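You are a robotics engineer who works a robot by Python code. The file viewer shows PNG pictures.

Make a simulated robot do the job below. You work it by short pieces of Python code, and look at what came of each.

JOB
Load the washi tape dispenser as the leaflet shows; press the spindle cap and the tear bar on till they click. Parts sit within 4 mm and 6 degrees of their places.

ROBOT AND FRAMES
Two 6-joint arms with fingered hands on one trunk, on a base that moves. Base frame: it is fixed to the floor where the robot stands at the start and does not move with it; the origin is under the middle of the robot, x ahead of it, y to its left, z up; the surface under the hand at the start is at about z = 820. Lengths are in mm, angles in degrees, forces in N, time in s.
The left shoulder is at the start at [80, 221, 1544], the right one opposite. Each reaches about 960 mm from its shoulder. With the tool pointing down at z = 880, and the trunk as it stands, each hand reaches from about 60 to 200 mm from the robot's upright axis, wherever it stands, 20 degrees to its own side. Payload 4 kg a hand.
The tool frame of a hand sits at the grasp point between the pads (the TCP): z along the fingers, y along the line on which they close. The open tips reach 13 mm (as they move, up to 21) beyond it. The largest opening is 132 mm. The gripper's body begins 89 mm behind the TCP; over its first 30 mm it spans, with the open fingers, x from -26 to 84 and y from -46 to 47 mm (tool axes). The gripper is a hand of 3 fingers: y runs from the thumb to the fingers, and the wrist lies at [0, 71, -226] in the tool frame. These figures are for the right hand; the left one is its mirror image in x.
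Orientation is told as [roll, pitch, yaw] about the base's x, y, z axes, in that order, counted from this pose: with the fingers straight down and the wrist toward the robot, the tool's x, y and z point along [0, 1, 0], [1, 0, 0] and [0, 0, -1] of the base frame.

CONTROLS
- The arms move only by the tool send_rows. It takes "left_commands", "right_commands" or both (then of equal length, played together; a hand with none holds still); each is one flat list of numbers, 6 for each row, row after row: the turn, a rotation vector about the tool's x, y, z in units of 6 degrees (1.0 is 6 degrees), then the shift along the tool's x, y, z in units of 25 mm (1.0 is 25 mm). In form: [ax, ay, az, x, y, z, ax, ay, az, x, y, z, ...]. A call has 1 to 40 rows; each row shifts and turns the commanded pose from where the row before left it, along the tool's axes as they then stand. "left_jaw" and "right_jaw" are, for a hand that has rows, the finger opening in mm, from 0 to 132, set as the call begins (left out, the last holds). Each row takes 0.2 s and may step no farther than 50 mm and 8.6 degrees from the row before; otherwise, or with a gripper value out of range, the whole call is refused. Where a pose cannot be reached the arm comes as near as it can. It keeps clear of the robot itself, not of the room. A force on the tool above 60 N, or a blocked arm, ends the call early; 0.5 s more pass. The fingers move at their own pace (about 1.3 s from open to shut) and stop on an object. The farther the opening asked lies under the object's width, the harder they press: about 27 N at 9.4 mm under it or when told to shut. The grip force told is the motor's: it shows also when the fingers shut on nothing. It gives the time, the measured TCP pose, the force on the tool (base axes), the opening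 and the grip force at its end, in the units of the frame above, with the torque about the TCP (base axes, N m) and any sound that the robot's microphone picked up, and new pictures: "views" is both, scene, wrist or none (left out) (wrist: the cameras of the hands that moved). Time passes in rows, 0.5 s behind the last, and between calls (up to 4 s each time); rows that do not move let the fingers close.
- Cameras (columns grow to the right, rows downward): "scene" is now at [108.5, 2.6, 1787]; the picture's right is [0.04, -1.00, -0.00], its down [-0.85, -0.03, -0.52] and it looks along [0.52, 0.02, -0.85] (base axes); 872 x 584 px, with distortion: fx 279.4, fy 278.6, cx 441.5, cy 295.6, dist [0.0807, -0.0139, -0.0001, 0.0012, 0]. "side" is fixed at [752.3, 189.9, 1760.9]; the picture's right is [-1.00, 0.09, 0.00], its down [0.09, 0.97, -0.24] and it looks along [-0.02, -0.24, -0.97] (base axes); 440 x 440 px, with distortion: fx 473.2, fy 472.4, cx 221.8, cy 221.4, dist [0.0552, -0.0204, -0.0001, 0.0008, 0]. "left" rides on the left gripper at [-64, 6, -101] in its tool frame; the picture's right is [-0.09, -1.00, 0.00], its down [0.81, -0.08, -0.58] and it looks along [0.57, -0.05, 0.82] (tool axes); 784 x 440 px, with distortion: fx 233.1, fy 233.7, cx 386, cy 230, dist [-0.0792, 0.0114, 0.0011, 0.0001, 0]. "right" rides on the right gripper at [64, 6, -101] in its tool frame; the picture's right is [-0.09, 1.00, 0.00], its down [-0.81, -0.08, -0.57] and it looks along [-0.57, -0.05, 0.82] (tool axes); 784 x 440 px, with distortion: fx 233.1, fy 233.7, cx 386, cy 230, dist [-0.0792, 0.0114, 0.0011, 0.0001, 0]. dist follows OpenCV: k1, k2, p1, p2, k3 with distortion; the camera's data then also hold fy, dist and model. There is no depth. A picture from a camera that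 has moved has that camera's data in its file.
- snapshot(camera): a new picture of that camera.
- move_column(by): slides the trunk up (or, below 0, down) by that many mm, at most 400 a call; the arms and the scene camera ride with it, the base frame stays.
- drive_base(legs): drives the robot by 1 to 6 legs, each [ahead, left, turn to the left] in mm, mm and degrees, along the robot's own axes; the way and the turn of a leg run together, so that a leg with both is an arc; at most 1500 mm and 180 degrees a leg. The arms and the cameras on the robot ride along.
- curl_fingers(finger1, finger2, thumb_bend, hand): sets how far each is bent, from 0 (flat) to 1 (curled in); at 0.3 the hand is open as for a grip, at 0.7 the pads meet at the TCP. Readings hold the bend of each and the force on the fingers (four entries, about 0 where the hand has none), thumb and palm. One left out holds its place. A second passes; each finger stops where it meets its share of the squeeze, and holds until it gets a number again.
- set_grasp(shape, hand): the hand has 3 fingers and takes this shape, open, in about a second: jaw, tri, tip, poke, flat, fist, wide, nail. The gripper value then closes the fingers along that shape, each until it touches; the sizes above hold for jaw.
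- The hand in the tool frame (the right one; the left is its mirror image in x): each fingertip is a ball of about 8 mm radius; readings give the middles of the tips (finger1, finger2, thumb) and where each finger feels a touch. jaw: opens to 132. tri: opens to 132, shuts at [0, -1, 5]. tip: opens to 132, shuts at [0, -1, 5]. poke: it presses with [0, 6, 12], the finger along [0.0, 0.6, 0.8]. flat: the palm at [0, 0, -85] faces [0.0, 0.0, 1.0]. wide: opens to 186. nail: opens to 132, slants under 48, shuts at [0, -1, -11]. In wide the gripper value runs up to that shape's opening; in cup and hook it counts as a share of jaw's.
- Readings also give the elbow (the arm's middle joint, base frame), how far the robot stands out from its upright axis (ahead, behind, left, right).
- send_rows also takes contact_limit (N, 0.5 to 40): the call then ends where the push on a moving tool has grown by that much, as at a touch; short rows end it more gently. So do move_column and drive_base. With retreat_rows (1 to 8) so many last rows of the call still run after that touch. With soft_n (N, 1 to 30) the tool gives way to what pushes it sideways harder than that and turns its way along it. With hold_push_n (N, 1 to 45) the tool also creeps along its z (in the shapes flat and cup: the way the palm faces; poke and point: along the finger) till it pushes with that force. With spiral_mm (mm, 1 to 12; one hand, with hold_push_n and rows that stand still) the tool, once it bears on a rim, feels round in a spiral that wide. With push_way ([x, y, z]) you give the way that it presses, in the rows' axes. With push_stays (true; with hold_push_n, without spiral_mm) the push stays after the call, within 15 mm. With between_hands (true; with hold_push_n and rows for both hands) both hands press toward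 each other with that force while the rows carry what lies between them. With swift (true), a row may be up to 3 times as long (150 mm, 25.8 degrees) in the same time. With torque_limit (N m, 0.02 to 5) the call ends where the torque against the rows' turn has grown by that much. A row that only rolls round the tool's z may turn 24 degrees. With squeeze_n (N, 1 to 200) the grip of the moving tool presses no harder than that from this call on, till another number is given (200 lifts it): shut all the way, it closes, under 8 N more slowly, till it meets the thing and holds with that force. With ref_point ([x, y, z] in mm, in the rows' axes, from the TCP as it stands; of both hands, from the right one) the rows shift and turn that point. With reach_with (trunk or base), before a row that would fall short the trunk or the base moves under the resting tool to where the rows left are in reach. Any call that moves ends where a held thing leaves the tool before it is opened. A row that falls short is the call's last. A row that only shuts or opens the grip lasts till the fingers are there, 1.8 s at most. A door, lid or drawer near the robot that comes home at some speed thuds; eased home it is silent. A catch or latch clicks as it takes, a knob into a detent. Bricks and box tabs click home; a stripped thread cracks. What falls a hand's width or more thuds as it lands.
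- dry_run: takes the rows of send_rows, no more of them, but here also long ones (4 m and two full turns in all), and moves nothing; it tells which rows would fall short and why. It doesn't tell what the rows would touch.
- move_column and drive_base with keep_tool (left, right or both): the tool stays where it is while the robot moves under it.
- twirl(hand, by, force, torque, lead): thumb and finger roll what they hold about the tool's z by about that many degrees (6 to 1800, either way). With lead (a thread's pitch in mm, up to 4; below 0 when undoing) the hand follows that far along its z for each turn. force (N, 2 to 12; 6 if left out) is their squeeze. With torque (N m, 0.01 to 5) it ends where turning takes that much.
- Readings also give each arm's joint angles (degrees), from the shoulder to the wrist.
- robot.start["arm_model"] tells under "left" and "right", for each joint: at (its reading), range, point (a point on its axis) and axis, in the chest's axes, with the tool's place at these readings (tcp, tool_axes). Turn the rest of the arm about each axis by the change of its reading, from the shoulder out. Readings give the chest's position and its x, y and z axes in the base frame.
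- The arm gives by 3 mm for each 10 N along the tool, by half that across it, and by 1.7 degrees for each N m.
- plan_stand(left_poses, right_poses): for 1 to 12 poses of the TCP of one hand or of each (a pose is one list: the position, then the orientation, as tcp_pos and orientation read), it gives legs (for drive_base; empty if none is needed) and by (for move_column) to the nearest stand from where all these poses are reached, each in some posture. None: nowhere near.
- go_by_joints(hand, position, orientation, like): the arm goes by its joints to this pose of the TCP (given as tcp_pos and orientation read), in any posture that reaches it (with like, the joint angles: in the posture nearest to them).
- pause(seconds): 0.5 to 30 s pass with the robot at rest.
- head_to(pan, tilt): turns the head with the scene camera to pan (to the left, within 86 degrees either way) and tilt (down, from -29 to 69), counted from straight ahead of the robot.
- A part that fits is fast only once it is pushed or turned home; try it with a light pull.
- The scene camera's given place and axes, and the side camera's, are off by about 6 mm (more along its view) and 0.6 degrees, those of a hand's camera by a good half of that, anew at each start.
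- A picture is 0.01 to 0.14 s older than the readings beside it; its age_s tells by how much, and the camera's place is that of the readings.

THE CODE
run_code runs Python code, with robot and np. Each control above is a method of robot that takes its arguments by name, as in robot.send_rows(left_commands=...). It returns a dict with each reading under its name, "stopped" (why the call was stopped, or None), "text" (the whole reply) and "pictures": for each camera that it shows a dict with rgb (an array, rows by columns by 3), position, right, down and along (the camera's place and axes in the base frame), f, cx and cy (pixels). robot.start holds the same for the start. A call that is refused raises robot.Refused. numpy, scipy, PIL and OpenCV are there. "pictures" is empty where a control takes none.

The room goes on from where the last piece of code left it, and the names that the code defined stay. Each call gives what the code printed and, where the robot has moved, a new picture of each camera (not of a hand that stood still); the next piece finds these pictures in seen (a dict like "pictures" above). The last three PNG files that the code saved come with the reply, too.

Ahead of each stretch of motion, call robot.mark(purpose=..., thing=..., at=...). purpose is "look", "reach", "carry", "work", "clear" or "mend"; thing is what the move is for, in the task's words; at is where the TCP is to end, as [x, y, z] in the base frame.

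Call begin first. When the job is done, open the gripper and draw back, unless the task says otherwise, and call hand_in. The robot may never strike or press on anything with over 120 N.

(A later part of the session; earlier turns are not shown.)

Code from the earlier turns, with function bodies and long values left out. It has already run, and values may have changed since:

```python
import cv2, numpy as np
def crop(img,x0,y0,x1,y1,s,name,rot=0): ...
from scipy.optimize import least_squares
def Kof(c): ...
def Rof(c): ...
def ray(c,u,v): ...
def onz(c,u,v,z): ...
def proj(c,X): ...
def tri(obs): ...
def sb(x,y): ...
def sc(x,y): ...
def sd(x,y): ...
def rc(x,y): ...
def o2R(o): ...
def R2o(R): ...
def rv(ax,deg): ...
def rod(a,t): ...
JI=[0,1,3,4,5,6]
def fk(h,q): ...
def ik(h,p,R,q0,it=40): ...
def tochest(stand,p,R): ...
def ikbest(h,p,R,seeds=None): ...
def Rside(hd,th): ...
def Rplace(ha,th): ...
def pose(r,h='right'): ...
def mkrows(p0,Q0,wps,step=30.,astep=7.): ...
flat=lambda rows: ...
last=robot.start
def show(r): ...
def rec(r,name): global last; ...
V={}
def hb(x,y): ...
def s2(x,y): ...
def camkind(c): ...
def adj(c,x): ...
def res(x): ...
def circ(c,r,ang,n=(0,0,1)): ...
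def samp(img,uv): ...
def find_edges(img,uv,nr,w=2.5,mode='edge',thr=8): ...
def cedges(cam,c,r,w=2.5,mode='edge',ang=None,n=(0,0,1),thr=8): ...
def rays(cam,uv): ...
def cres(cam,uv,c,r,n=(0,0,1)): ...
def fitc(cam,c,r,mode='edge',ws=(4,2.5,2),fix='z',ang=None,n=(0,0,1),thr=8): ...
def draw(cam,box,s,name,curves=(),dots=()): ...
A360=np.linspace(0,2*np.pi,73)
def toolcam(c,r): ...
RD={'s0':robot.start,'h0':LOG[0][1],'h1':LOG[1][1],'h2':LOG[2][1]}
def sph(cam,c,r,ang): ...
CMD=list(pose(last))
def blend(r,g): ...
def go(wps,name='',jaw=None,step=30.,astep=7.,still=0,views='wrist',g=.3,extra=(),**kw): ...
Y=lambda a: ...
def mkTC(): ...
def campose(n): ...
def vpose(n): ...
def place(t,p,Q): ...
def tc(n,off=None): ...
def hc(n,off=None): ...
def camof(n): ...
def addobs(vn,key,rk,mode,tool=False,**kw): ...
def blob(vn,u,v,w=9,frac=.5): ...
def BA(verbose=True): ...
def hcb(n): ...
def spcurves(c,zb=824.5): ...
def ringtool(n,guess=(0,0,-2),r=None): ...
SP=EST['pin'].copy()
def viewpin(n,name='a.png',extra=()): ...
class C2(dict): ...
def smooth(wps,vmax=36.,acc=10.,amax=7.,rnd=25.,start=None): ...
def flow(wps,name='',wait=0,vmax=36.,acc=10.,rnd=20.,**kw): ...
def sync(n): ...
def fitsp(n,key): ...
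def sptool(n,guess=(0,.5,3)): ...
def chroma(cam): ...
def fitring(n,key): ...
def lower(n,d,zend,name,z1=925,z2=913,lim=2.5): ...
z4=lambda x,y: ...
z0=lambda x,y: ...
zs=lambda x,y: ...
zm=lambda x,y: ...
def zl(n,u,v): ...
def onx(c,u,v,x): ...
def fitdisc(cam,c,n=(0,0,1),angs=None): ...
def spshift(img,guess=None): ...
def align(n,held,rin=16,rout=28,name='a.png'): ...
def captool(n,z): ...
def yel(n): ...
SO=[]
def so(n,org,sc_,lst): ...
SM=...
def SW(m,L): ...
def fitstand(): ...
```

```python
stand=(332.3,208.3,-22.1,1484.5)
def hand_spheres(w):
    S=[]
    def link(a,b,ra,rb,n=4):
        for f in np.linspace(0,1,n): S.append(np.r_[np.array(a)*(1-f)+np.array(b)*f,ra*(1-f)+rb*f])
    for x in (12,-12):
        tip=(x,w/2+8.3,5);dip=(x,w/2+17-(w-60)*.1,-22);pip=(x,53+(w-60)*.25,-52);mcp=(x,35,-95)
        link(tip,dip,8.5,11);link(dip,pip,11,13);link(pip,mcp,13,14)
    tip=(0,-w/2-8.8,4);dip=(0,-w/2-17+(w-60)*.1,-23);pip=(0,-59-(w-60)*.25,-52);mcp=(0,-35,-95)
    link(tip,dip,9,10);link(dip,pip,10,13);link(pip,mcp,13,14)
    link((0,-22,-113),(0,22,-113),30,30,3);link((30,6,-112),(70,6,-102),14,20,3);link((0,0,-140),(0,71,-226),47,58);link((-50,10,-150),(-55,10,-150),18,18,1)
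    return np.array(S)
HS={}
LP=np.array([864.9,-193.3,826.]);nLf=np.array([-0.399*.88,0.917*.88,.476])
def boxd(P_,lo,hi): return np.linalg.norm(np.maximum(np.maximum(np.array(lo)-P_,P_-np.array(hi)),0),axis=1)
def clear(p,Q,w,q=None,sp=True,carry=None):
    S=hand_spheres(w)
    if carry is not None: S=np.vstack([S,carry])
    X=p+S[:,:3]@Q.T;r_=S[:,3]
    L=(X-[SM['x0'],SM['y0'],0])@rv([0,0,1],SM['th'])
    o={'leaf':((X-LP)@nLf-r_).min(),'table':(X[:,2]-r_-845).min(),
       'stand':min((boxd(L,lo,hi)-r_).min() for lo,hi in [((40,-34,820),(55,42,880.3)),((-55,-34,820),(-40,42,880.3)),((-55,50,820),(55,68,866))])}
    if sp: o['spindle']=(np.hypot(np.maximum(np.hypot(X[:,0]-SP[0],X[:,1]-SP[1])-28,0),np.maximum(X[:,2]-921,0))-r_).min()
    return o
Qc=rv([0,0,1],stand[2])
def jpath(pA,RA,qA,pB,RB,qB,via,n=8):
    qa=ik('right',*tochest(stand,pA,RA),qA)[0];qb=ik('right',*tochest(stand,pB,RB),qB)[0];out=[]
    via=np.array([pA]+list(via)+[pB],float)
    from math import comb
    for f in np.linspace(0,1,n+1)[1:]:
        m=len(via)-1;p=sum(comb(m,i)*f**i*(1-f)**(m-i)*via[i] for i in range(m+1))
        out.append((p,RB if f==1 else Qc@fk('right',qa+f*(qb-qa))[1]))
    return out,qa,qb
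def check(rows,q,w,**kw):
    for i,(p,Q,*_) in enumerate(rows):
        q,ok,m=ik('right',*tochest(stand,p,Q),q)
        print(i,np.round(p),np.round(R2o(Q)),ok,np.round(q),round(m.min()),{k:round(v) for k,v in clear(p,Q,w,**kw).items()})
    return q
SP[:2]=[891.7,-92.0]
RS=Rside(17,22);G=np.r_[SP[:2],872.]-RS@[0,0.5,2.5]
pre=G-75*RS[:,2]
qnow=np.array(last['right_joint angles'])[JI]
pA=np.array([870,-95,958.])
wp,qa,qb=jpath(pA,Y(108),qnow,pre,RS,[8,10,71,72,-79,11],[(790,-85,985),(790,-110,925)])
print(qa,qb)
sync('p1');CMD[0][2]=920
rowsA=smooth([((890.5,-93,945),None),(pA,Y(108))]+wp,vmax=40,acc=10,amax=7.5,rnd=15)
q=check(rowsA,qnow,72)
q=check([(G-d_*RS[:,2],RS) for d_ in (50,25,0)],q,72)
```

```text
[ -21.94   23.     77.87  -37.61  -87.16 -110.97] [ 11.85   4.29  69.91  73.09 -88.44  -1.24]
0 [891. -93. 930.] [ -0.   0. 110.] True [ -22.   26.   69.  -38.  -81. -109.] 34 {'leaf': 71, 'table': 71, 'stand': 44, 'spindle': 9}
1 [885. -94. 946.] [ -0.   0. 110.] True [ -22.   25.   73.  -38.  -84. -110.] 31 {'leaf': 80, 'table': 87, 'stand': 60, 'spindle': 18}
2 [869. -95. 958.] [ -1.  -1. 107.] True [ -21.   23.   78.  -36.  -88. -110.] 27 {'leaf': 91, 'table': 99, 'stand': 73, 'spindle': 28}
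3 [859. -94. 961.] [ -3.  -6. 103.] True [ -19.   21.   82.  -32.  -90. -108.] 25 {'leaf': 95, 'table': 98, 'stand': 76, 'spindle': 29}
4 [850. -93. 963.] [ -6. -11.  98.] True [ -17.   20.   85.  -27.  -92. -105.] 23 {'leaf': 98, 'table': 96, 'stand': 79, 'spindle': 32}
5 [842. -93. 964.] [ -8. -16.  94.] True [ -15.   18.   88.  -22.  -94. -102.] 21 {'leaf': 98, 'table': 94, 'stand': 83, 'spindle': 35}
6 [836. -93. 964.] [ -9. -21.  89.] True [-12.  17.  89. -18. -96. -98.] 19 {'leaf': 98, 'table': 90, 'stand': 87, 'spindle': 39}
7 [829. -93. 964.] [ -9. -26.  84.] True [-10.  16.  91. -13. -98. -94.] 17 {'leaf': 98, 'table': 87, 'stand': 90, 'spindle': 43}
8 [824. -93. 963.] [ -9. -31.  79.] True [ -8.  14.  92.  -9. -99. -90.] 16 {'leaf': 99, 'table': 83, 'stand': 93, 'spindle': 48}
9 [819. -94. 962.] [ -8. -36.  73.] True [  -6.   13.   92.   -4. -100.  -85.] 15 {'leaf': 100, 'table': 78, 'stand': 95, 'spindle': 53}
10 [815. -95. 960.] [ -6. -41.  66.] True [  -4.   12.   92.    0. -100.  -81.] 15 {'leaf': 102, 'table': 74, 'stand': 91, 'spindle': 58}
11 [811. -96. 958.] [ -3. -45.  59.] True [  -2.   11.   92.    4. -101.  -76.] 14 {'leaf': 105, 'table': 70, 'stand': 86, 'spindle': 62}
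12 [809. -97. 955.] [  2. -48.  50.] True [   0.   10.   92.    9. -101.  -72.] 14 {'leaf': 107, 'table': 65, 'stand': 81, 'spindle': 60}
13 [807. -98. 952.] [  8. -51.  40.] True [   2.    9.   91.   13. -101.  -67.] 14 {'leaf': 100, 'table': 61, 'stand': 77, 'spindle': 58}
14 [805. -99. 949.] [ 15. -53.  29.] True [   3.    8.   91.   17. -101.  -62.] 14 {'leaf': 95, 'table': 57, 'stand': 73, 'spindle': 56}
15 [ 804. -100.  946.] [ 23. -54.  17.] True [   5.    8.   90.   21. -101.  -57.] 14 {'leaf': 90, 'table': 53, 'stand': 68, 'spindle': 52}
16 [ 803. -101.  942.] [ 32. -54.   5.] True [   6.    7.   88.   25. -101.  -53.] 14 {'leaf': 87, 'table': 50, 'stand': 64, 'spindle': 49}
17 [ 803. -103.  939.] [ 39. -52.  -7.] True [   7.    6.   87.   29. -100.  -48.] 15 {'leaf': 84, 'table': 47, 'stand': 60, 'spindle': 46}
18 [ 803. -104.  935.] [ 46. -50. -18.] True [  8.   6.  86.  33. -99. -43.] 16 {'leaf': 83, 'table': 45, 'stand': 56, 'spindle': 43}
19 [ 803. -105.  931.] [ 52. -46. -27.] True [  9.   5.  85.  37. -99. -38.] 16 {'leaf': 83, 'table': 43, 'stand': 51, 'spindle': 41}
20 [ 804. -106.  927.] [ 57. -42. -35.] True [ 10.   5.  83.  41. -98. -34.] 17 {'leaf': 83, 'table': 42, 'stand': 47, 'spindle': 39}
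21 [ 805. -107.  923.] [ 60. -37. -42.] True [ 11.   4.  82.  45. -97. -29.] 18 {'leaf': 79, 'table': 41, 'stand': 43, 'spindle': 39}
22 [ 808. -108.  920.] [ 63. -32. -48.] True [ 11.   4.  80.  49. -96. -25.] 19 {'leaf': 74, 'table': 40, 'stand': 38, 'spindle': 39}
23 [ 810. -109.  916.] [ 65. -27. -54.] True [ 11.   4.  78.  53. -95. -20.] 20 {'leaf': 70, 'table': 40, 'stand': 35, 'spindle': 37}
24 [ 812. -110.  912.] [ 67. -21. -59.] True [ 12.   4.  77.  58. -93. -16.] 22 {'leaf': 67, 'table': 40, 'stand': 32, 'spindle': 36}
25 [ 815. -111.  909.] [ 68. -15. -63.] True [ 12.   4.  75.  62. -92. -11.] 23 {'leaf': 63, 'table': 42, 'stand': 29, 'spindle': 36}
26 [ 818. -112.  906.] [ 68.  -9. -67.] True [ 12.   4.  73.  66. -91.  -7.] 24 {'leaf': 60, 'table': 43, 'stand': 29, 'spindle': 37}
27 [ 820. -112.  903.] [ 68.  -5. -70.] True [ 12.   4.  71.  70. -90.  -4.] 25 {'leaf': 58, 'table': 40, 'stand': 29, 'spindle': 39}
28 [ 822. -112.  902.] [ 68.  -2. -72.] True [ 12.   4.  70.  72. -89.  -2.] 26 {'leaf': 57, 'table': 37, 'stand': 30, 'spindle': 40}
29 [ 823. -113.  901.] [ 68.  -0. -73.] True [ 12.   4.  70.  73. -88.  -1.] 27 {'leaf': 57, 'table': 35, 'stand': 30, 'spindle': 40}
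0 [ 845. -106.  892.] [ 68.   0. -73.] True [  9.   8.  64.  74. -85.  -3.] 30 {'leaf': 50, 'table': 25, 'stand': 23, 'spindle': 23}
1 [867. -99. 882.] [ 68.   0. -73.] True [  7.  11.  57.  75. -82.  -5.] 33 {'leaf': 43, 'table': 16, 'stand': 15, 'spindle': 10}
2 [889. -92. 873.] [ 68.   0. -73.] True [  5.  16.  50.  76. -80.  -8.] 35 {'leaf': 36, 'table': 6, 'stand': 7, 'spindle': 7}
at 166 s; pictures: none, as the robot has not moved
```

```python
print(robot.dry_run(right_commands=[0]*6)['text'])
ax_t=np.array([np.cos(np.radians(22)),0,-np.sin(np.radians(22))])
carry=np.array([np.r_[np.array([0,.5,2.5])+ax_t*a,r_] for a,r_ in [(-38,24),(-20,28),(0,28),(20,28),(38,24)]])
RP=Rplace(189.6,22);CR=np.array([SM['x0'],SM['y0'],SM['zc']]);PL=CR-RP@[0,.5,2.5]
wp2,qa2,qb2=jpath(G+[-10,-3,55],RS,q,PL+[0,0,55],RP,[-26,11,89,-40,-76,-83],[(850,-90,965),(840,-20,975)])
rowsB=smooth([(G+[0,0,25],None),(G+[-10,-3,55],RS)]+wp2,vmax=40,acc=8,amax=7,rnd=12,start=(G,RS))
check(rowsB,q,45,sp=False,carry=carry);print(clear(PL,RP,60,sp=False))
print(robot.dry_run(right_commands=flat(mkrows(CMD[0],CMD[1],rowsA,astep=8.5)))['text'])
```

```text
every row is in reach
right fingertips at the last pose, as now bent (base frame): [[870.0, -75.0, 906.0], [892.0, -66.0, 906.0], [898.0, -117.0, 908.0]]
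0 [889. -92. 881.] [ 68.   0. -73.] True [  5.  15.  53.  76. -80.  -6.] 35 {'leaf': 40, 'table': -27, 'stand': 17}
1 [888. -92. 896.] [ 68.   0. -73.] True [  5.  13.  58.  75. -81.  -3.] 34 {'leaf': 48, 'table': -11, 'stand': 29}
2 [882. -94. 919.] [ 68.  -0. -73.] True [  5.  10.  65.  74. -83.   2.] 32 {'leaf': 59, 'table': 11, 'stand': 49}
3 [878. -94. 930.] [ 68.  -3. -71.] True [  6.   9.  70.  72. -85.   2.] 30 {'leaf': 66, 'table': 22, 'stand': 54}
4 [874. -93. 934.] [ 67.  -9. -67.] True [  5.   9.  72.  67. -86.  -0.] 29 {'leaf': 71, 'table': 27, 'stand': 55}
5 [871. -91. 938.] [ 66. -15. -64.] True [  5.   9.  75.  62. -88.  -3.] 27 {'leaf': 77, 'table': 31, 'stand': 54}
6 [868. -89. 941.] [ 65. -21. -59.] True [  5.   9.  77.  58. -90.  -6.] 25 {'leaf': 84, 'table': 36, 'stand': 54}
7 [866. -87. 944.] [ 63. -26. -55.] True [  4.   9.  79.  53. -91.  -9.] 24 {'leaf': 86, 'table': 41, 'stand': 54}
8 [863. -84. 947.] [ 61. -31. -50.] True [  3.   8.  81.  49. -93. -13.] 22 {'leaf': 89, 'table': 45, 'stand': 53}
9 [861. -81. 950.] [ 58. -36. -44.] True [  3.   8.  83.  45. -94. -17.] 21 {'leaf': 92, 'table': 50, 'stand': 53}
10 [859. -77. 952.] [ 54. -41. -37.] True [  2.   8.  84.  41. -95. -20.] 20 {'leaf': 96, 'table': 55, 'stand': 52}
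11 [857. -73. 954.] [ 49. -45. -30.] True [  1.   8.  86.  36. -95. -24.] 20 {'leaf': 100, 'table': 59, 'stand': 52}
12 [855. -69. 956.] [ 43. -49. -21.] True [ -1.   8.  88.  32. -96. -28.] 19 {'leaf': 105, 'table': 63, 'stand': 52}
13 [853. -64. 957.] [ 37. -51. -11.] True [ -2.   8.  89.  28. -96. -33.] 19 {'leaf': 110, 'table': 67, 'stand': 51}
14 [852. -59. 958.] [ 29. -53.  -0.] True [ -3.   8.  90.  24. -97. -37.] 18 {'leaf': 115, 'table': 70, 'stand': 50}
15 [851. -55. 959.] [ 20. -54.  11.] True [ -5.   8.  91.  19. -97. -41.] 18 {'leaf': 121, 'table': 74, 'stand': 50}
16 [849. -50. 959.] [ 12. -53.  23.] True [ -6.   8.  92.  15. -96. -45.] 19 {'leaf': 126, 'table': 76, 'stand': 49}
17 [849. -45. 959.] [  4. -52.  34.] True [ -8.   8.  93.  11. -96. -49.] 19 {'leaf': 132, 'table': 78, 'stand': 49}
18 [848. -40. 958.] [ -3. -49.  44.] True [-10.   8.  94.   6. -95. -53.] 20 {'leaf': 138, 'table': 78, 'stand': 49}
19 [847. -35. 957.] [ -9. -46.  53.] True [-12.   8.  95.   2. -95. -56.] 20 {'leaf': 144, 'table': 78, 'stand': 49}
20 [847. -30. 956.] [-14. -42.  61.] True [-14.   8.  95.  -3. -94. -60.] 21 {'leaf': 150, 'table': 78, 'stand': 48}
21 [846. -25. 954.] [-17. -38.  68.] True [-16.   8.  96.  -7. -93. -63.] 22 {'leaf': 155, 'table': 78, 'stand': 47}
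22 [846. -20. 952.] [-20. -33.  74.] True [-19.   8.  96. -12. -91. -67.] 24 {'leaf': 159, 'table': 76, 'stand': 44}
23 [846. -15. 948.] [-22. -28.  79.] True [-21.   9.  95. -16. -90. -70.] 25 {'leaf': 162, 'table': 73, 'stand': 40}
24 [847. -10. 945.] [-23. -23.  84.] True [-24.   9.  95. -21. -88. -72.] 27 {'leaf': 164, 'table': 70, 'stand': 36}
25 [847.  -6. 941.] [-23. -17.  88.] True [-26.   9.  94. -26. -86. -75.] 29 {'leaf': 168, 'table': 66, 'stand': 33}
26 [848.  -2. 936.] [-23. -11.  92.] True [-29.   9.  93. -31. -85. -77.] 30 {'leaf': 172, 'table': 61, 'stand': 28}
27 [849.   1. 932.] [-23.  -7.  95.] True [-31.   9.  92. -35. -83. -78.] 32 {'leaf': 175, 'table': 57, 'stand': 25}
28 [849.   4. 929.] [-23.  -3.  97.] True [-32.   9.  91. -38. -82. -79.] 33 {'leaf': 175, 'table': 54, 'stand': 22}
29 [850.   5. 927.] [-22.  -1.  99.] True [-33.   9.  90. -40. -82. -80.] 33 {'leaf': 176, 'table': 52, 'stand': 20}
30 [850.   6. 926.] [-22.   0. 100.] True [-34.   9.  90. -41. -81. -80.] 34 {'leaf': 176, 'table': 51, 'stand': 19}
{'leaf': np.float64(143.15544517941404), 'table': np.float64(8.248568823500136), 'stand': np.float64(0.8312834384163672)}
every row is in reach
right fingertips at the last pose, as now bent (base frame): [[838.0, -133.0, 901.0], [829.0, -137.0, 879.0], [817.0, -88.0, 891.0]]
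at 166 s; pictures: scene, side
```

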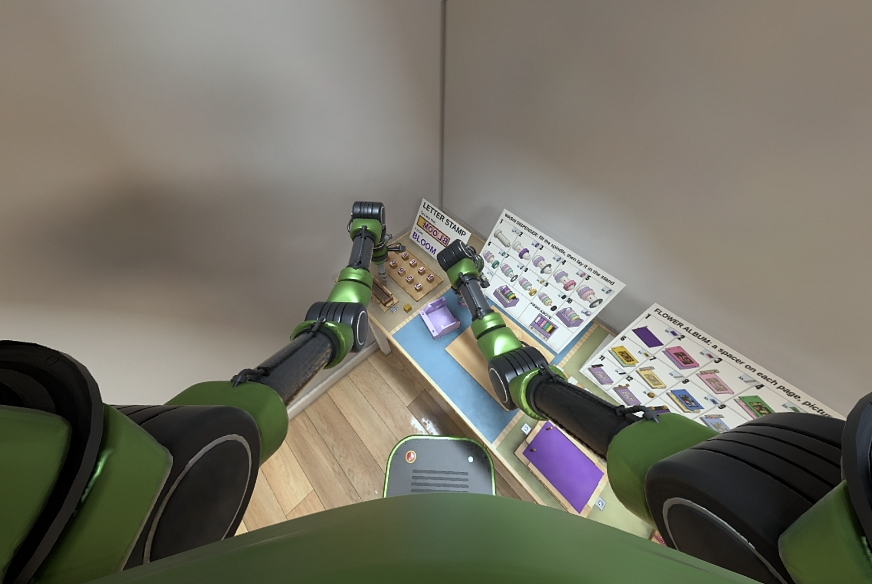

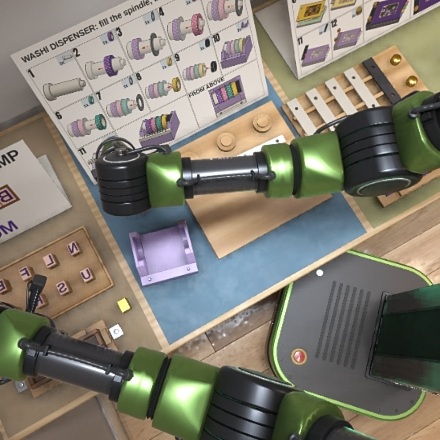

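```python
robot.mark(purpose='clear',thing='spindle cap',at=[890.5,-93,945])
CMD[0]=np.array([890.6,-93.2,911.3]);CMD[1]=Y(110.3)
r=go([((890.6,-93.2,920.5),None,5)],'rel',views='none',g=0)
r=flow([((890.5,-93,945),None)],'r10',wait=1,jaw=72,g=.3)
crop(V['r10']['rgb'],330,110,450,250,8,'a.png')
robot.mark(purpose='reach',thing='loaded spindle',at=[float(x) for x in G])
r=go(smooth([(pA,Y(108))]+wp,vmax=40,acc=10,amax=7.5,rnd=15),'s1',astep=8.5)
```

```text
t 167.1 stop None | pos [890.5, -91.9, 919.1] ori [0.2, 0.0, 110.4] F [-0.4, 0.8, 2.5] T [0.07, 0.03, 0.0] w 35.0 gf 25.0
  tips [[11.5, 22.5, 4.9], [-11.9, 25.1, 5.0], [0.3, -25.9, 3.1]] ff [13.4, 15.2, 0.0, 0.0, 25.0, 0.0] q [-22.5, 25.6, 0.0, 68.4, -37.9, -80.5, -107.9] chest [335.9, 203.1, 1484.1]
  + right_touch : [[9.1, 19.0, 6.2], [-8.7, 20.9, 5.3], [-0.8, -19.6, 2.7]]
  + right joints allow a turn about the tool's z of : [100.0, -50.0]
  err [-0.1  1.3 -1.4] [-0.07  0.19  0.1 ]
t 169.4 stop None | pos [889.8, -92.0, 945.5] ori [0.3, 0.2, 110.4] F [-0.8, 0.0, -0.3] T [-0.02, 0.02, -0.03] w 71.2 gf 0.0
  tips [[11.8, 44.4, 4.6], [-12.1, 43.3, 5.6], [-0.3, -44.8, 4.1]] ff [0.0, 0.0, 0.0, 0.1, 0.0, 0.0] q [-22.7, 25.3, 0.0, 72.7, -37.8, -83.7, -110.3] chest [336.0, 202.9, 1484.3]
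  + right joints allow a turn about the tool's z of : [70.0, -50.0]
  err [-0.7  1.   0.5] [-0.29  0.21  0.1 ]
t 175.5 stop None | pos [823.1, -112.5, 899.6] ori [67.8, -0.4, -73.0] F [-0.4, 1.6, 0.0] T [-0.01, -0.02, -0.01] w 71.2 gf 0.1
  tips [[11.8, 44.4, 4.6], [-12.1, 43.3, 5.6], [-0.3, -44.8, 4.1]] ff [0.0, 0.1, 0.0, 0.0, 0.0, 0.0] q [11.4, 3.5, 0.0, 71.4, 73.0, -87.9, -0.9] chest [335.1, 203.9, 1485.0]
  + right joints allow a turn about the tool's z of : [140.0, -170.0]
  err [ 0.26  0.03 -1.43] [-0.44  0.07 -0.  ]
at 175 s; pictures: scene, right, side, a.png
```

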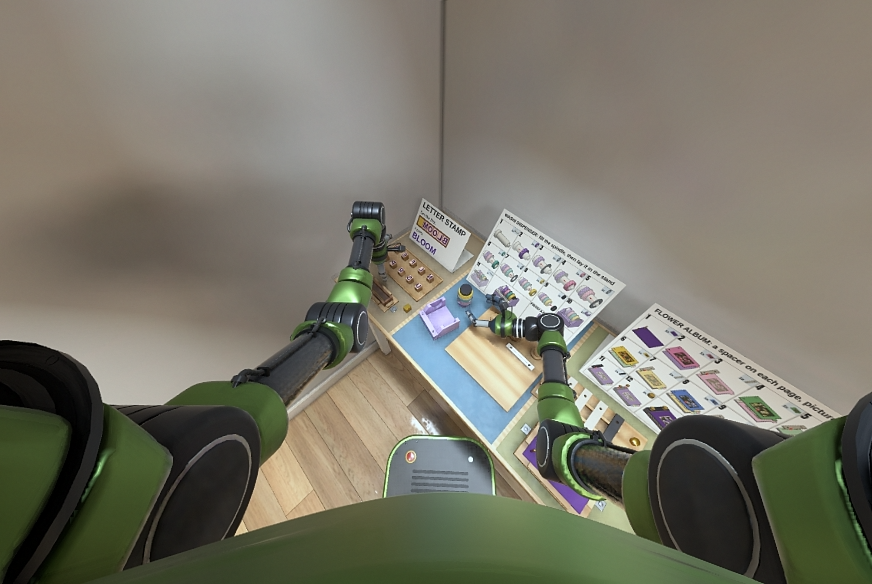

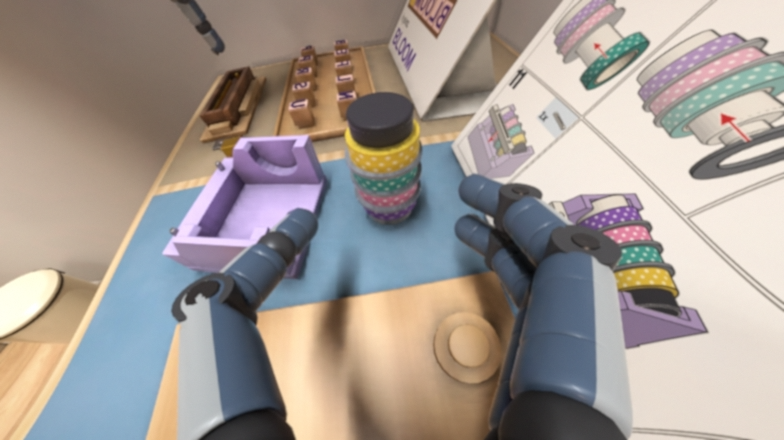

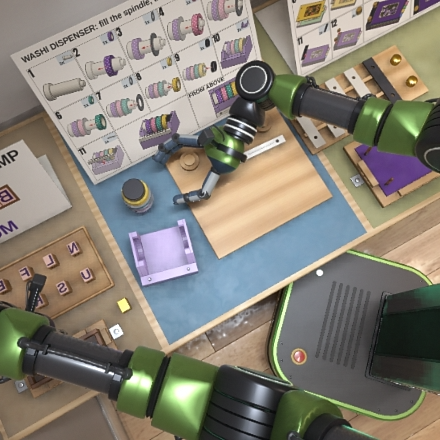

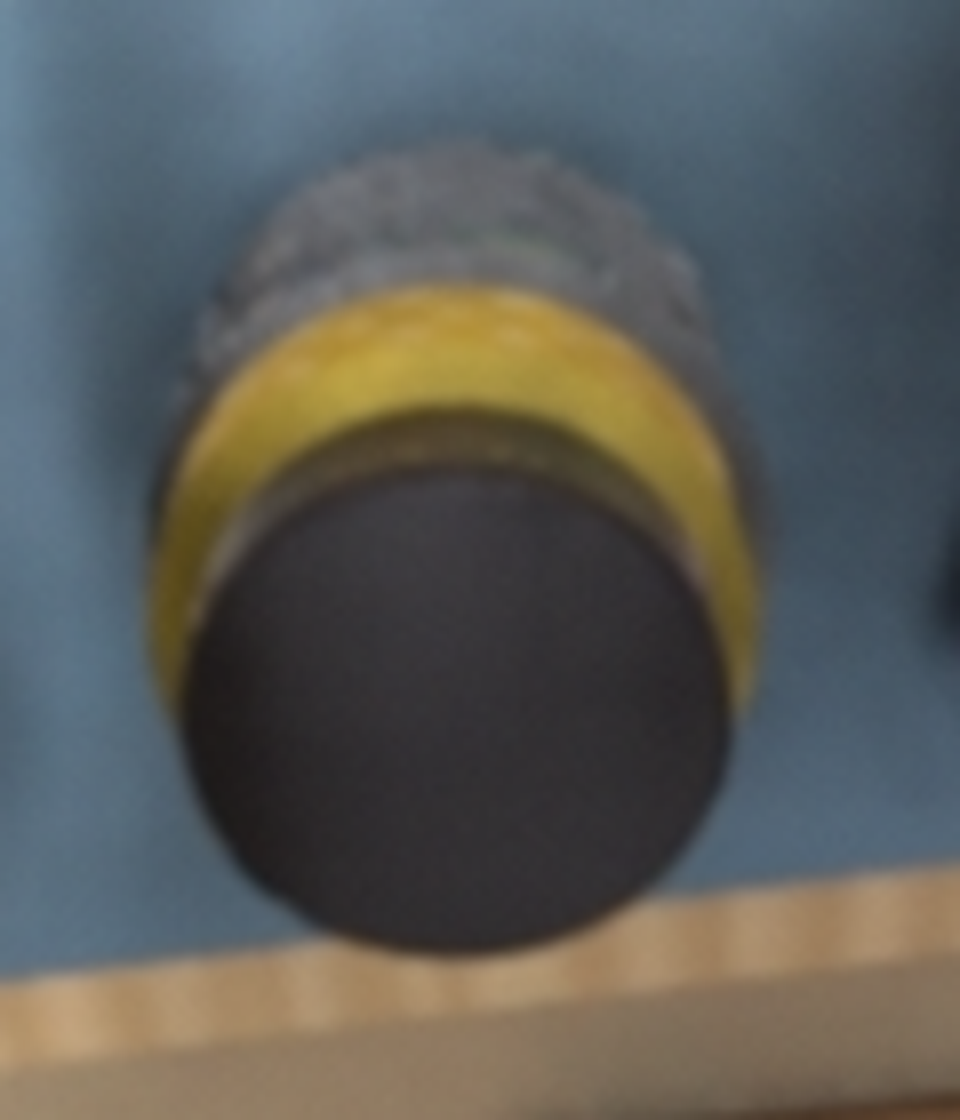

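```python
c10,r10_,uv,e=fitc(hc('r10'),np.r_[SP[:2],920],20.6,'edge',ws=(3,2,1.5),fix='z',ang=20+np.linspace(-110,110,50),thr=3);print(c10,r10_,len(uv),e)
c11,r11,uv,e=fitc(hc('s1'),np.r_[SP[:2],920],20.6,'edge',ws=(3,2,1.5),fix='z',ang=17+np.linspace(-110,110,50),thr=3);print(c11,r11,len(uv),e)
print(tri([(hc('r10'),*proj(hc('r10'),c10)[0]),(hc('s1'),*proj(hc('s1'),c11)[0])]))
def stackcurves(base,ax=(0,0,1),L=None):
    ax=np.array(ax,float);return [circ(base+ax*a,r_,A360,ax) for a,r_ in L]
draw(hc('s1'),(335,85,435,235),9,'a.png',stackcurves(np.r_[SP[:2],0],L=[(920,21),(906.5,21),(905.5,24.7),(890.5,28),(872.7,28),(855,28),(837,24.7),(823,21)]))
def standcurves(m=SM):
    ev=lambda s:SW(m,[eval(e,{},dict(m)) for e in s]);out=[]
    for sg in ('','-'):
        out.append(ev([f'{sg}Lo,tb,zt',f'{sg}Lo,tf,zt',f'{sg}Lw,tf,zt',f'{sg}Lw,tc,zt',f'{sg}Li,tc,zt',f'{sg}Li,-tc,zt',f'{sg}Lw,-tc,zt',f'{sg}Lw,tb,zt',f'{sg}Lo,tb,zt']))
    out.append(ev(['Lo,t2,zf','-Lo,t2,zf','-Lo,t1,zf','Lo,t1,zf','Lo,t2,zf']))
    for sg in (1,-1): out.append(circ(SW(m,[sg*m['sp'],m['tp'],m['zp']])[0],2.5,A360))
    return out
draw(hc('s1'),(155,125,335,285),8,'b.png',standcurves());
```

```text
[891.75 -91.94 920.  ] 20.61748323654292 49 0.16258556344588754
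[888.34 -92.64 920.  ] 20.724497972509933 37 0.2301478061731455
(array([893.03, -91.31, 917.29]), array([0.28, 0.28]))
at 175 s; pictures: a.png, b.png
```

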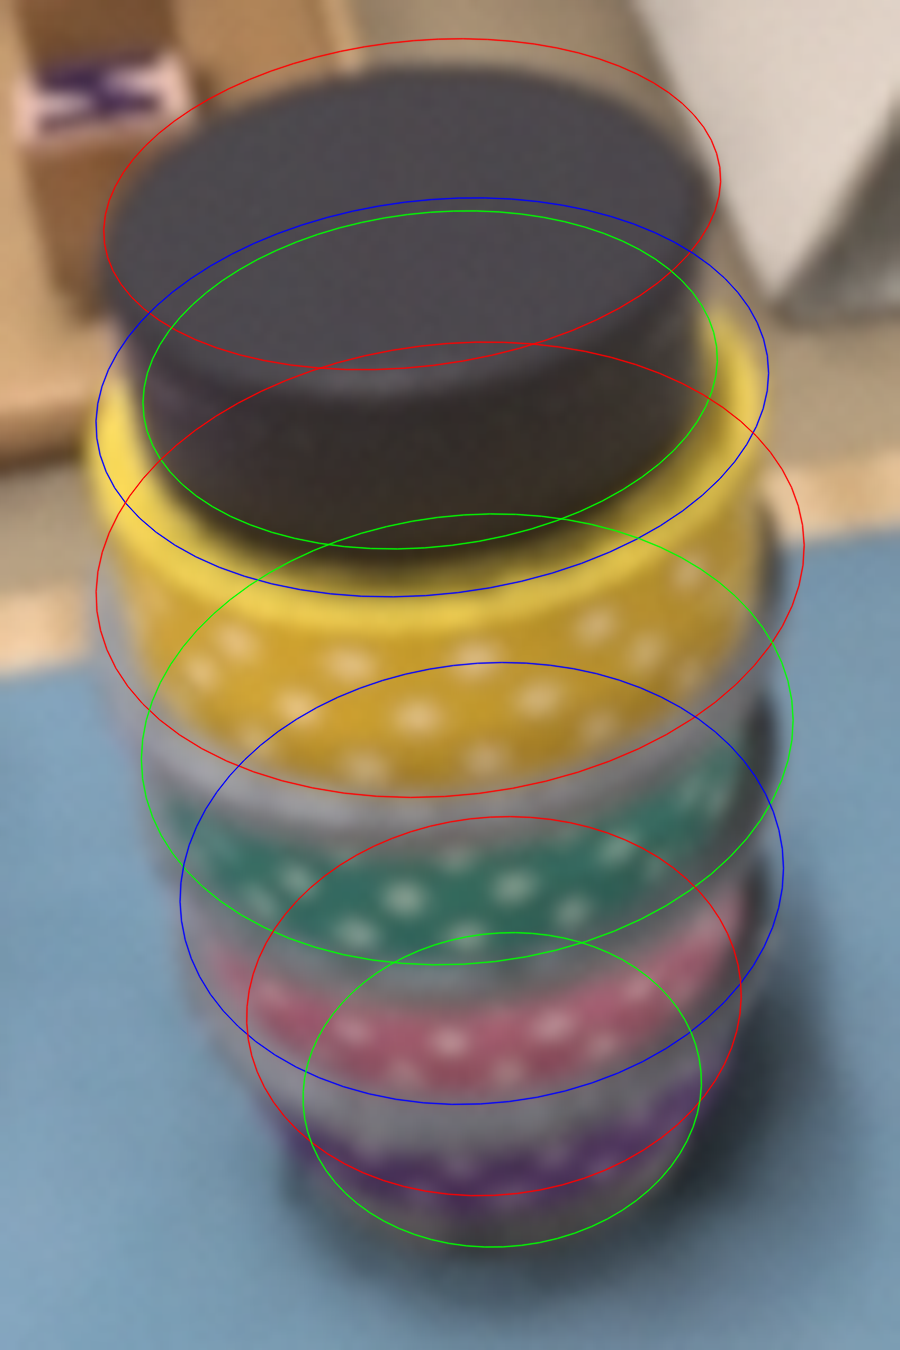

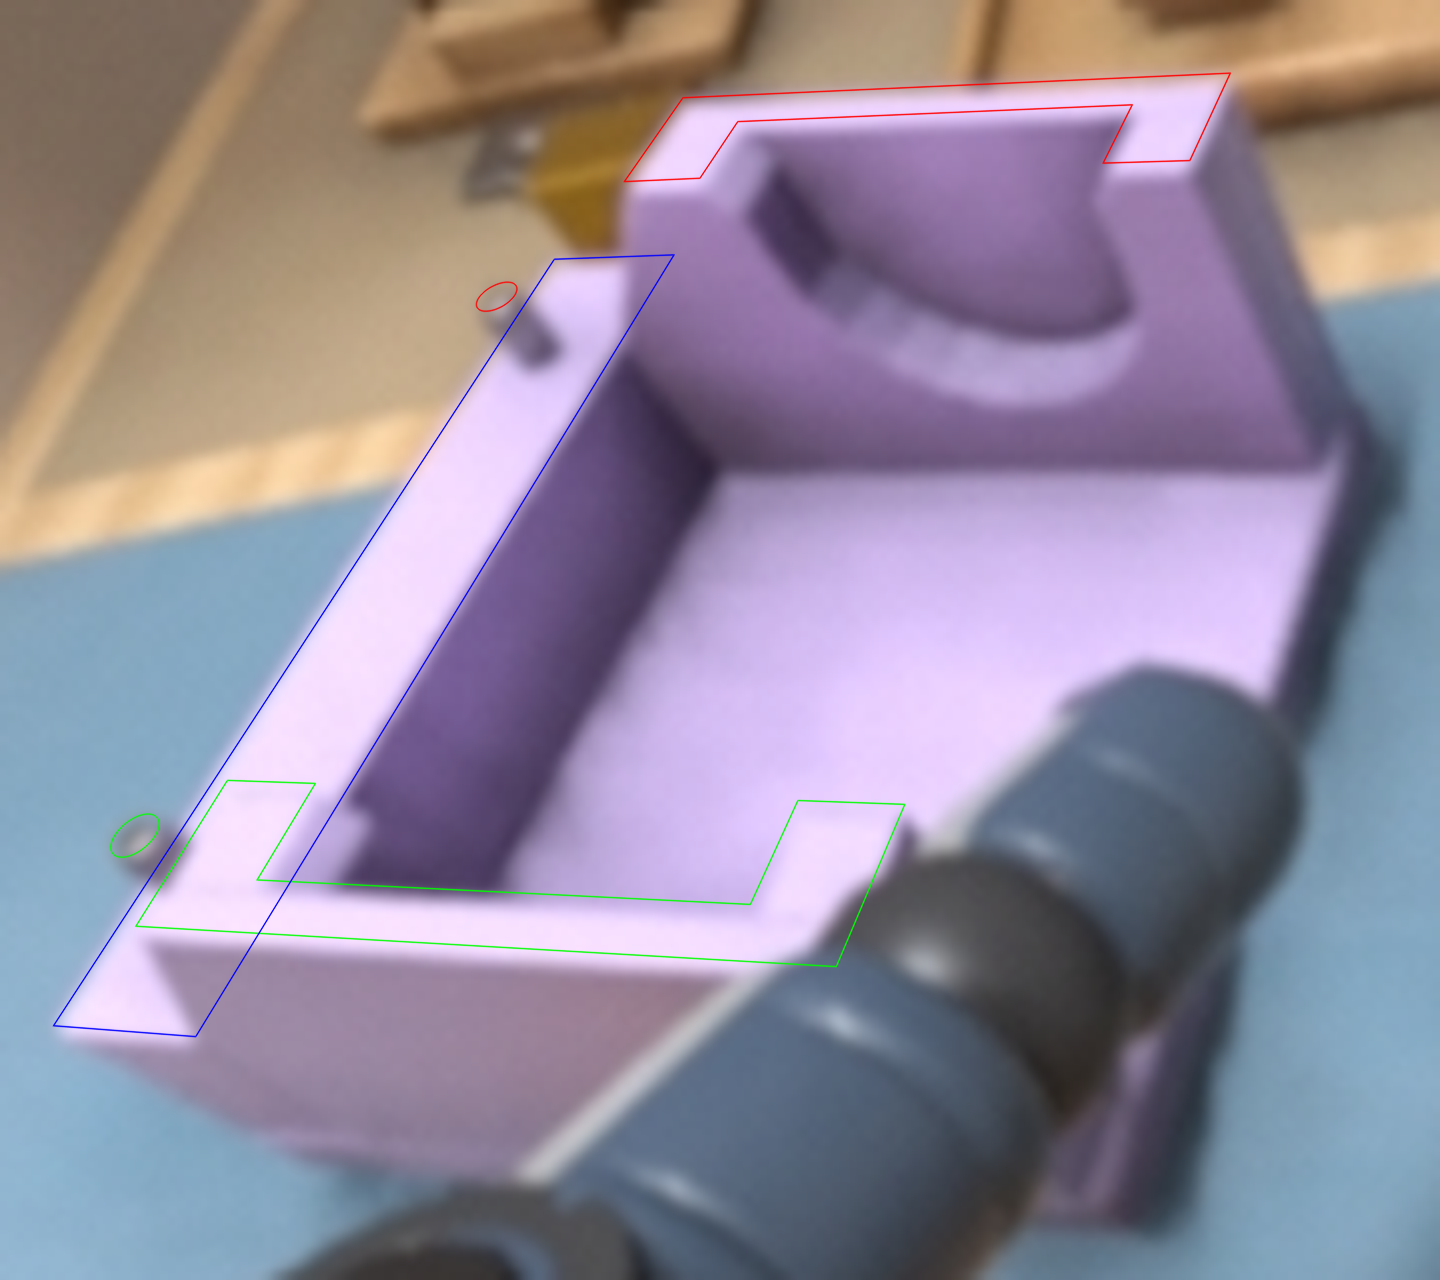

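```python
sync('s1')
CEN=np.array([892.3,-91.4,869.0]);HT=np.array([-.56,1.0,3.1]);G=CEN-RS@HT
r=flow([(G-30*RS[:,2],RS),(G,None)],'s2',vmax=22,acc=7,rnd=5,jaw=68)
STK=[(48.5,20.6),(35,21),(34.2,24.7),(19.3,28),(1.5,28),(-16.3,28),(-34.2,24.7),(-48.5,21)]
draw(hc('s2'),(300,90,480,290),7,'a.png',stackcurves(CEN,L=STK));p,Q=vpose('s2');print(p,G,Q.T@(CEN-p))
```

```text
t 177.2 stop None | pos [889.9, -91.7, 872.4] ori [68.2, 0.2, -72.9] F [-0.6, -0.4, -0.8] T [-0.01, -0.01, 0.01] w 67.7 gf 0.0
  tips [[12.5, 42.3, 6.5], [-12.4, 42.0, 4.4], [-0.3, -42.6, 4.2]] ff [0.0, 0.0, 0.0, 0.0, 0.0, 0.0] q [4.2, 14.5, 0.0, 51.6, 76.7, -79.2, -7.6] chest [335.5, 203.8, 1485.1]
  + right joints allow a turn about the tool's z of : [120.0, -160.0]
  err [ 0.44 -0.48  1.72] [ 0.25 -0.13  0.1 ]
[890.18 -91.68 872.46] [889.46 -91.22 870.68] [-2.43  0.37  3.24]
at 177 s; pictures: scene, right, side, a.png
```

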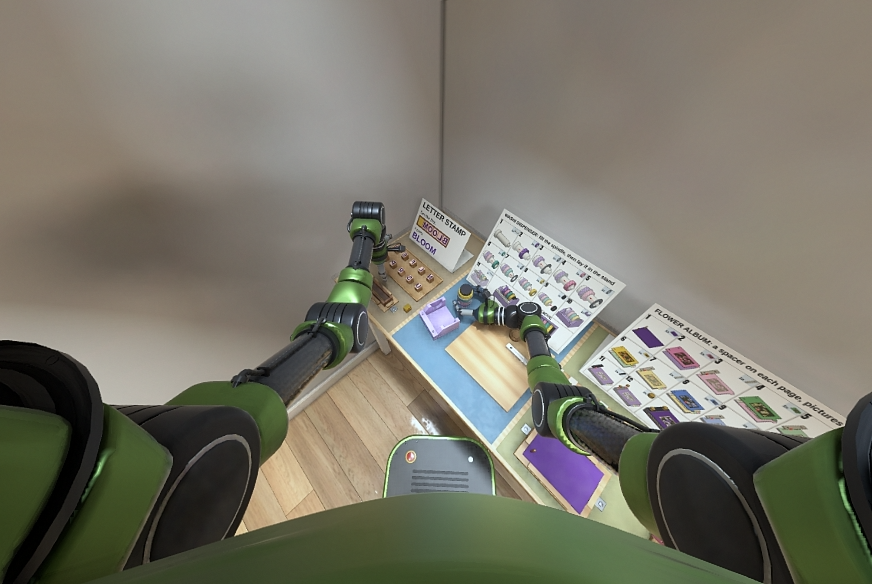

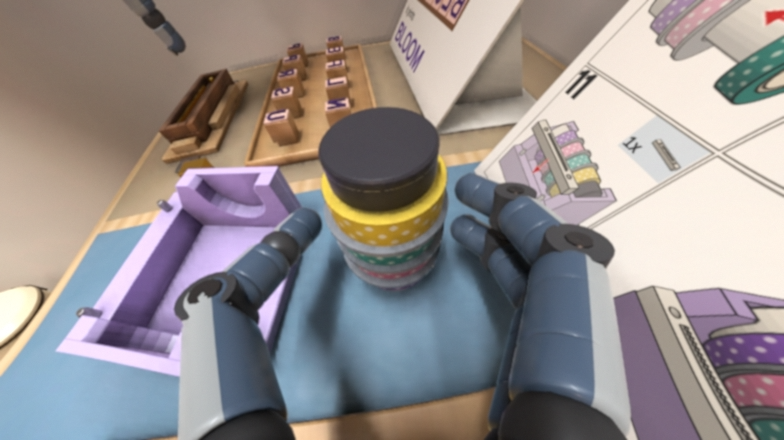

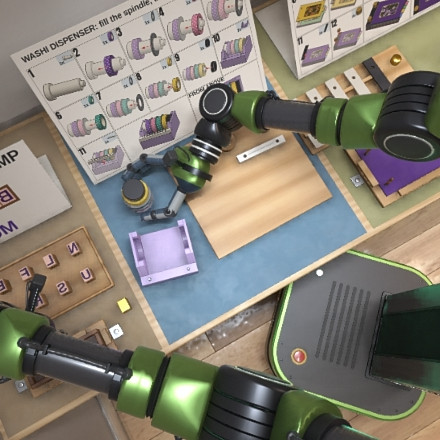

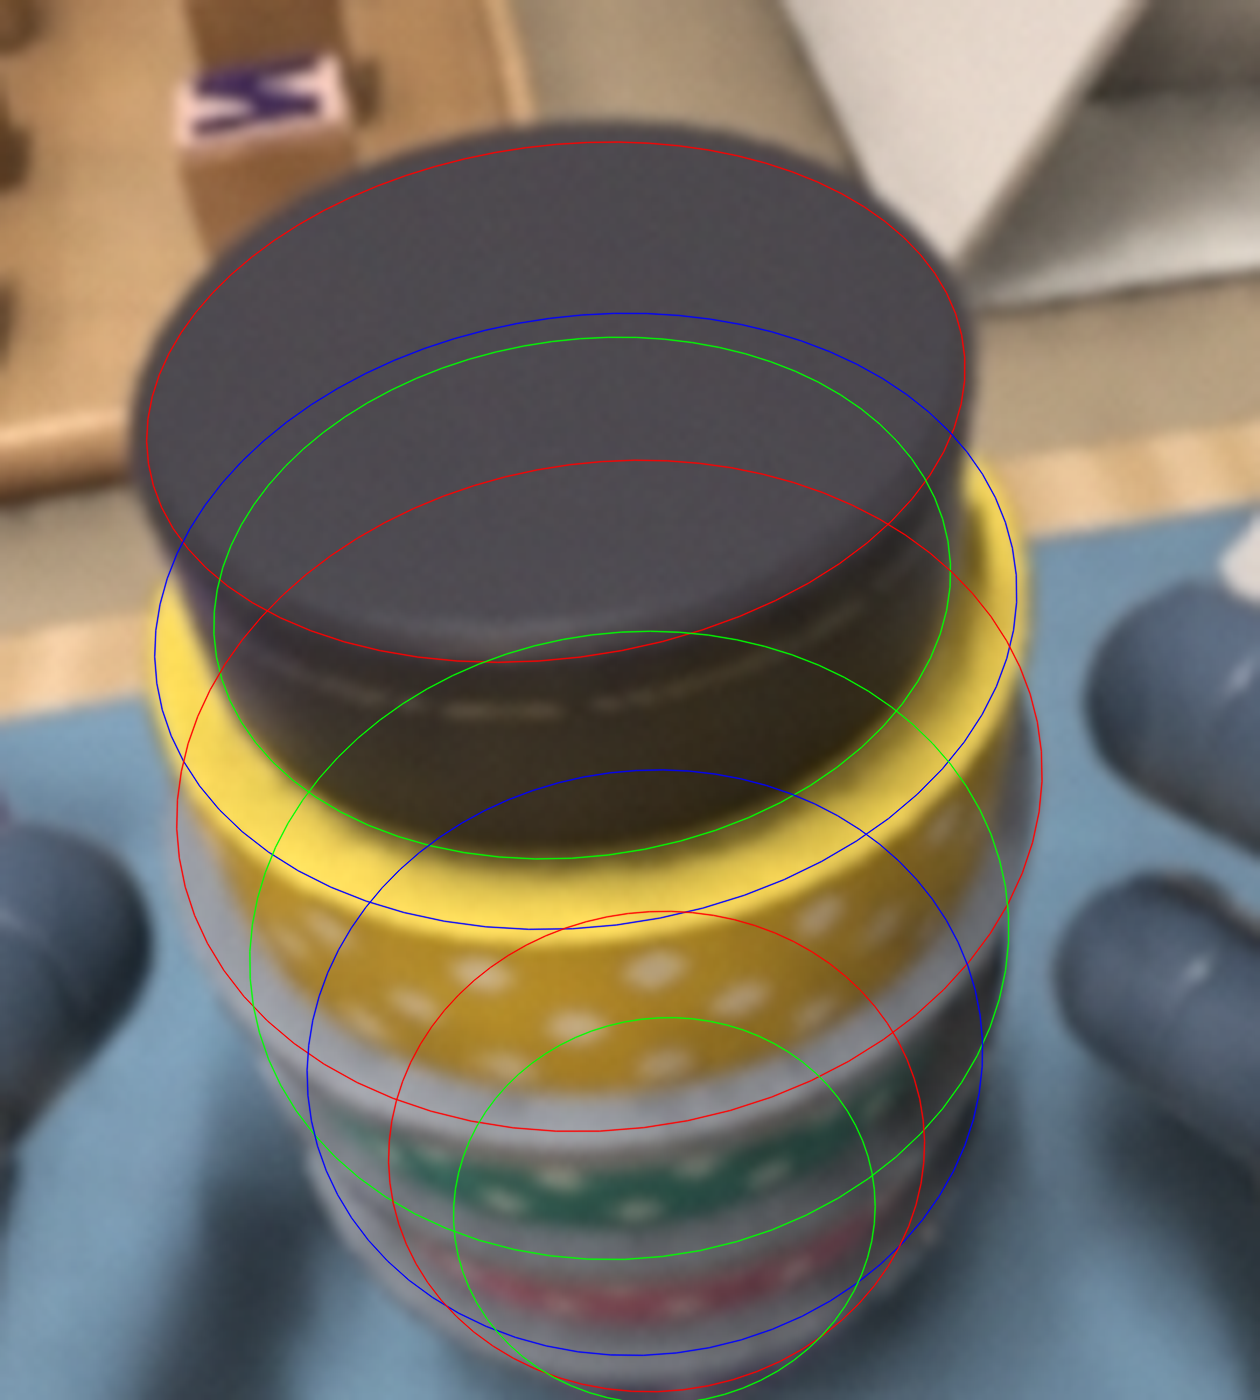

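```python
def yimg(cam):
    cb=dict(cam);im=cam['rgb'].astype(float);cb['rgb']=np.repeat(np.clip(128+(im[...,0]-im[...,2]),0,255)[...,None],3,-1);return cb
cam=hc('s2')
cT,_,uv,e=fitc(cam,np.array([891,-91.8,919.]),20.65,'up',ws=(4,2,1.5),fix='r',ang=17+np.linspace(-115,115,60),thr=3);print(cT,len(uv),e)
cY,_,uv,e=fitc(cam,np.array([891,-91.8,905.]),24.8,'down',ws=(3,2,1.5),fix='r',ang=197+np.linspace(-105,105,60),thr=3);print(cY,len(uv),e)
CEN2=np.r_[cT[:2],cT[2]-48.5];print(Q.T@(CEN2-p))
sync('s2');dlt=(CEN2-Q@HT)-p;print(dlt)
dlt=np.clip(dlt,-2,2)*.7
r=go([(CMD[0]+dlt,None)],'g11',jaw=0,squeeze_n=7.5,still=6,g=0)
```

```text
[891.34 -91.61 919.27] 51 0.22205004981331547
[891.32 -91.93 903.59] 57 0.15447224801402384
[-1.15  0.28  1.67]
[-1.69  0.24 -0.02]
t 179.9 stop stopped in row 7 (right hand): the held thing left the tool; the commanded pose is now the measured one | pos [886.8, -90.7, 872.4] ori [68.1, 0.2, -73.0] F [-0.4, 0.0, 0.6] T [-0.02, 0.02, 0.01] w 25.6 gf 4.7
  tips [[12.1, 20.9, 4.3], [-12.1, 19.3, 4.0], [0.2, -17.3, 2.9]] ff [0.4, 0.0, 0.0, 0.1, 0.4, 0.1] q [4.2, 14.1, 0.0, 52.1, 76.6, -79.3, -7.4] chest [336.9, 201.9, 1484.6]
  + left_mean force : [-0.09, 0.08, 0.27]
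  + right_mean force : [-0.1, -0.08, 0.59]
  + right_touch : [[15.7, 18.5, 13.2], None, [3.1, -19.0, 13.5]]
  + right joints allow a turn about the tool's z of : [120.0, -170.0]
  + stopped in row 7 (right hand) : the held thing left the tool; the commanded pose is now the measured one
  err [-2.2   0.81 -0.05] [-0.02  0.1   0.01]
at 180 s; pictures: scene, right, side
```

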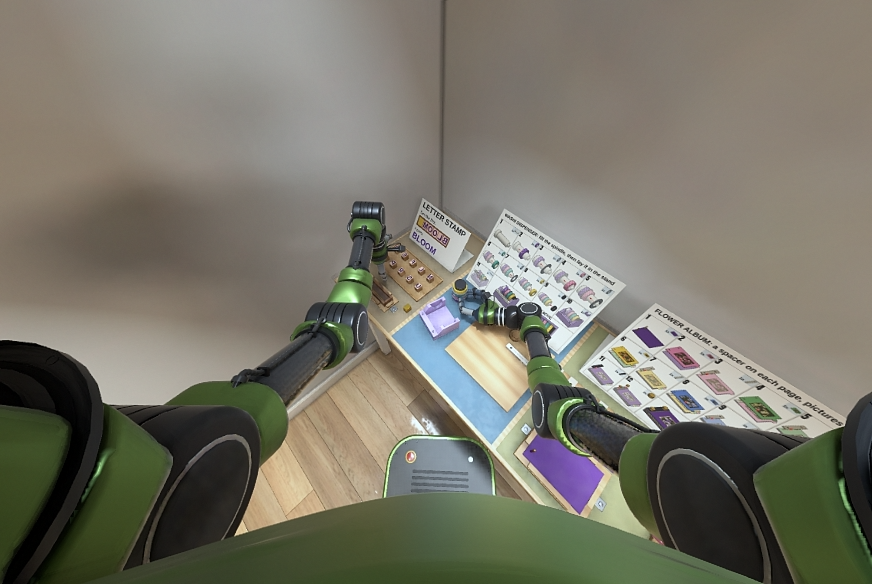

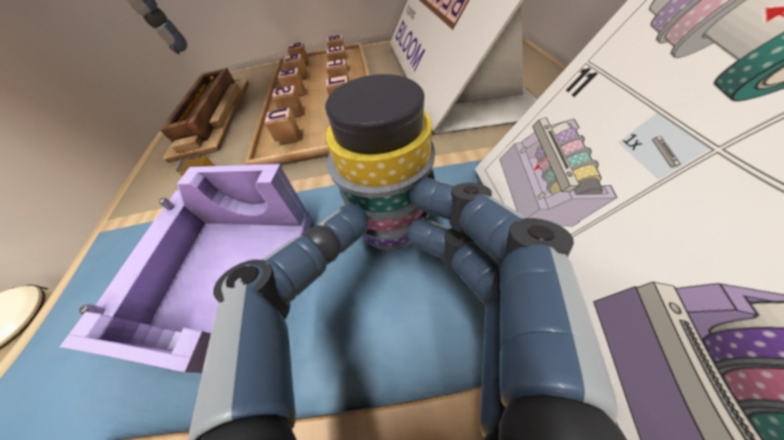

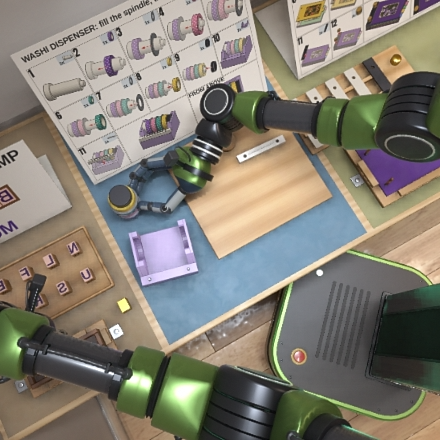

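```python
rr=robot.snapshot(camera='right');V['s3']=rr['pictures']['right'];RD['s3']=RD['g11'];print({k:v for k,v in rr.items() if k not in('pictures',)})
sd_=robot.snapshot(camera='side')['pictures']['side'];crop(sd_['rgb'],80,140,220,260,9,'b.png')
crop(V['s3']['rgb'],260,40,520,300,5,'a.png')
crop(robot.snapshot(camera='scene')['pictures']['scene']['rgb'],420,260,520,340,12,'c.png')
```

```text
{'stopped': None, 'text': 'taken', 'taken': ''}
at 184 s; pictures: b.png, a.png, c.png
```

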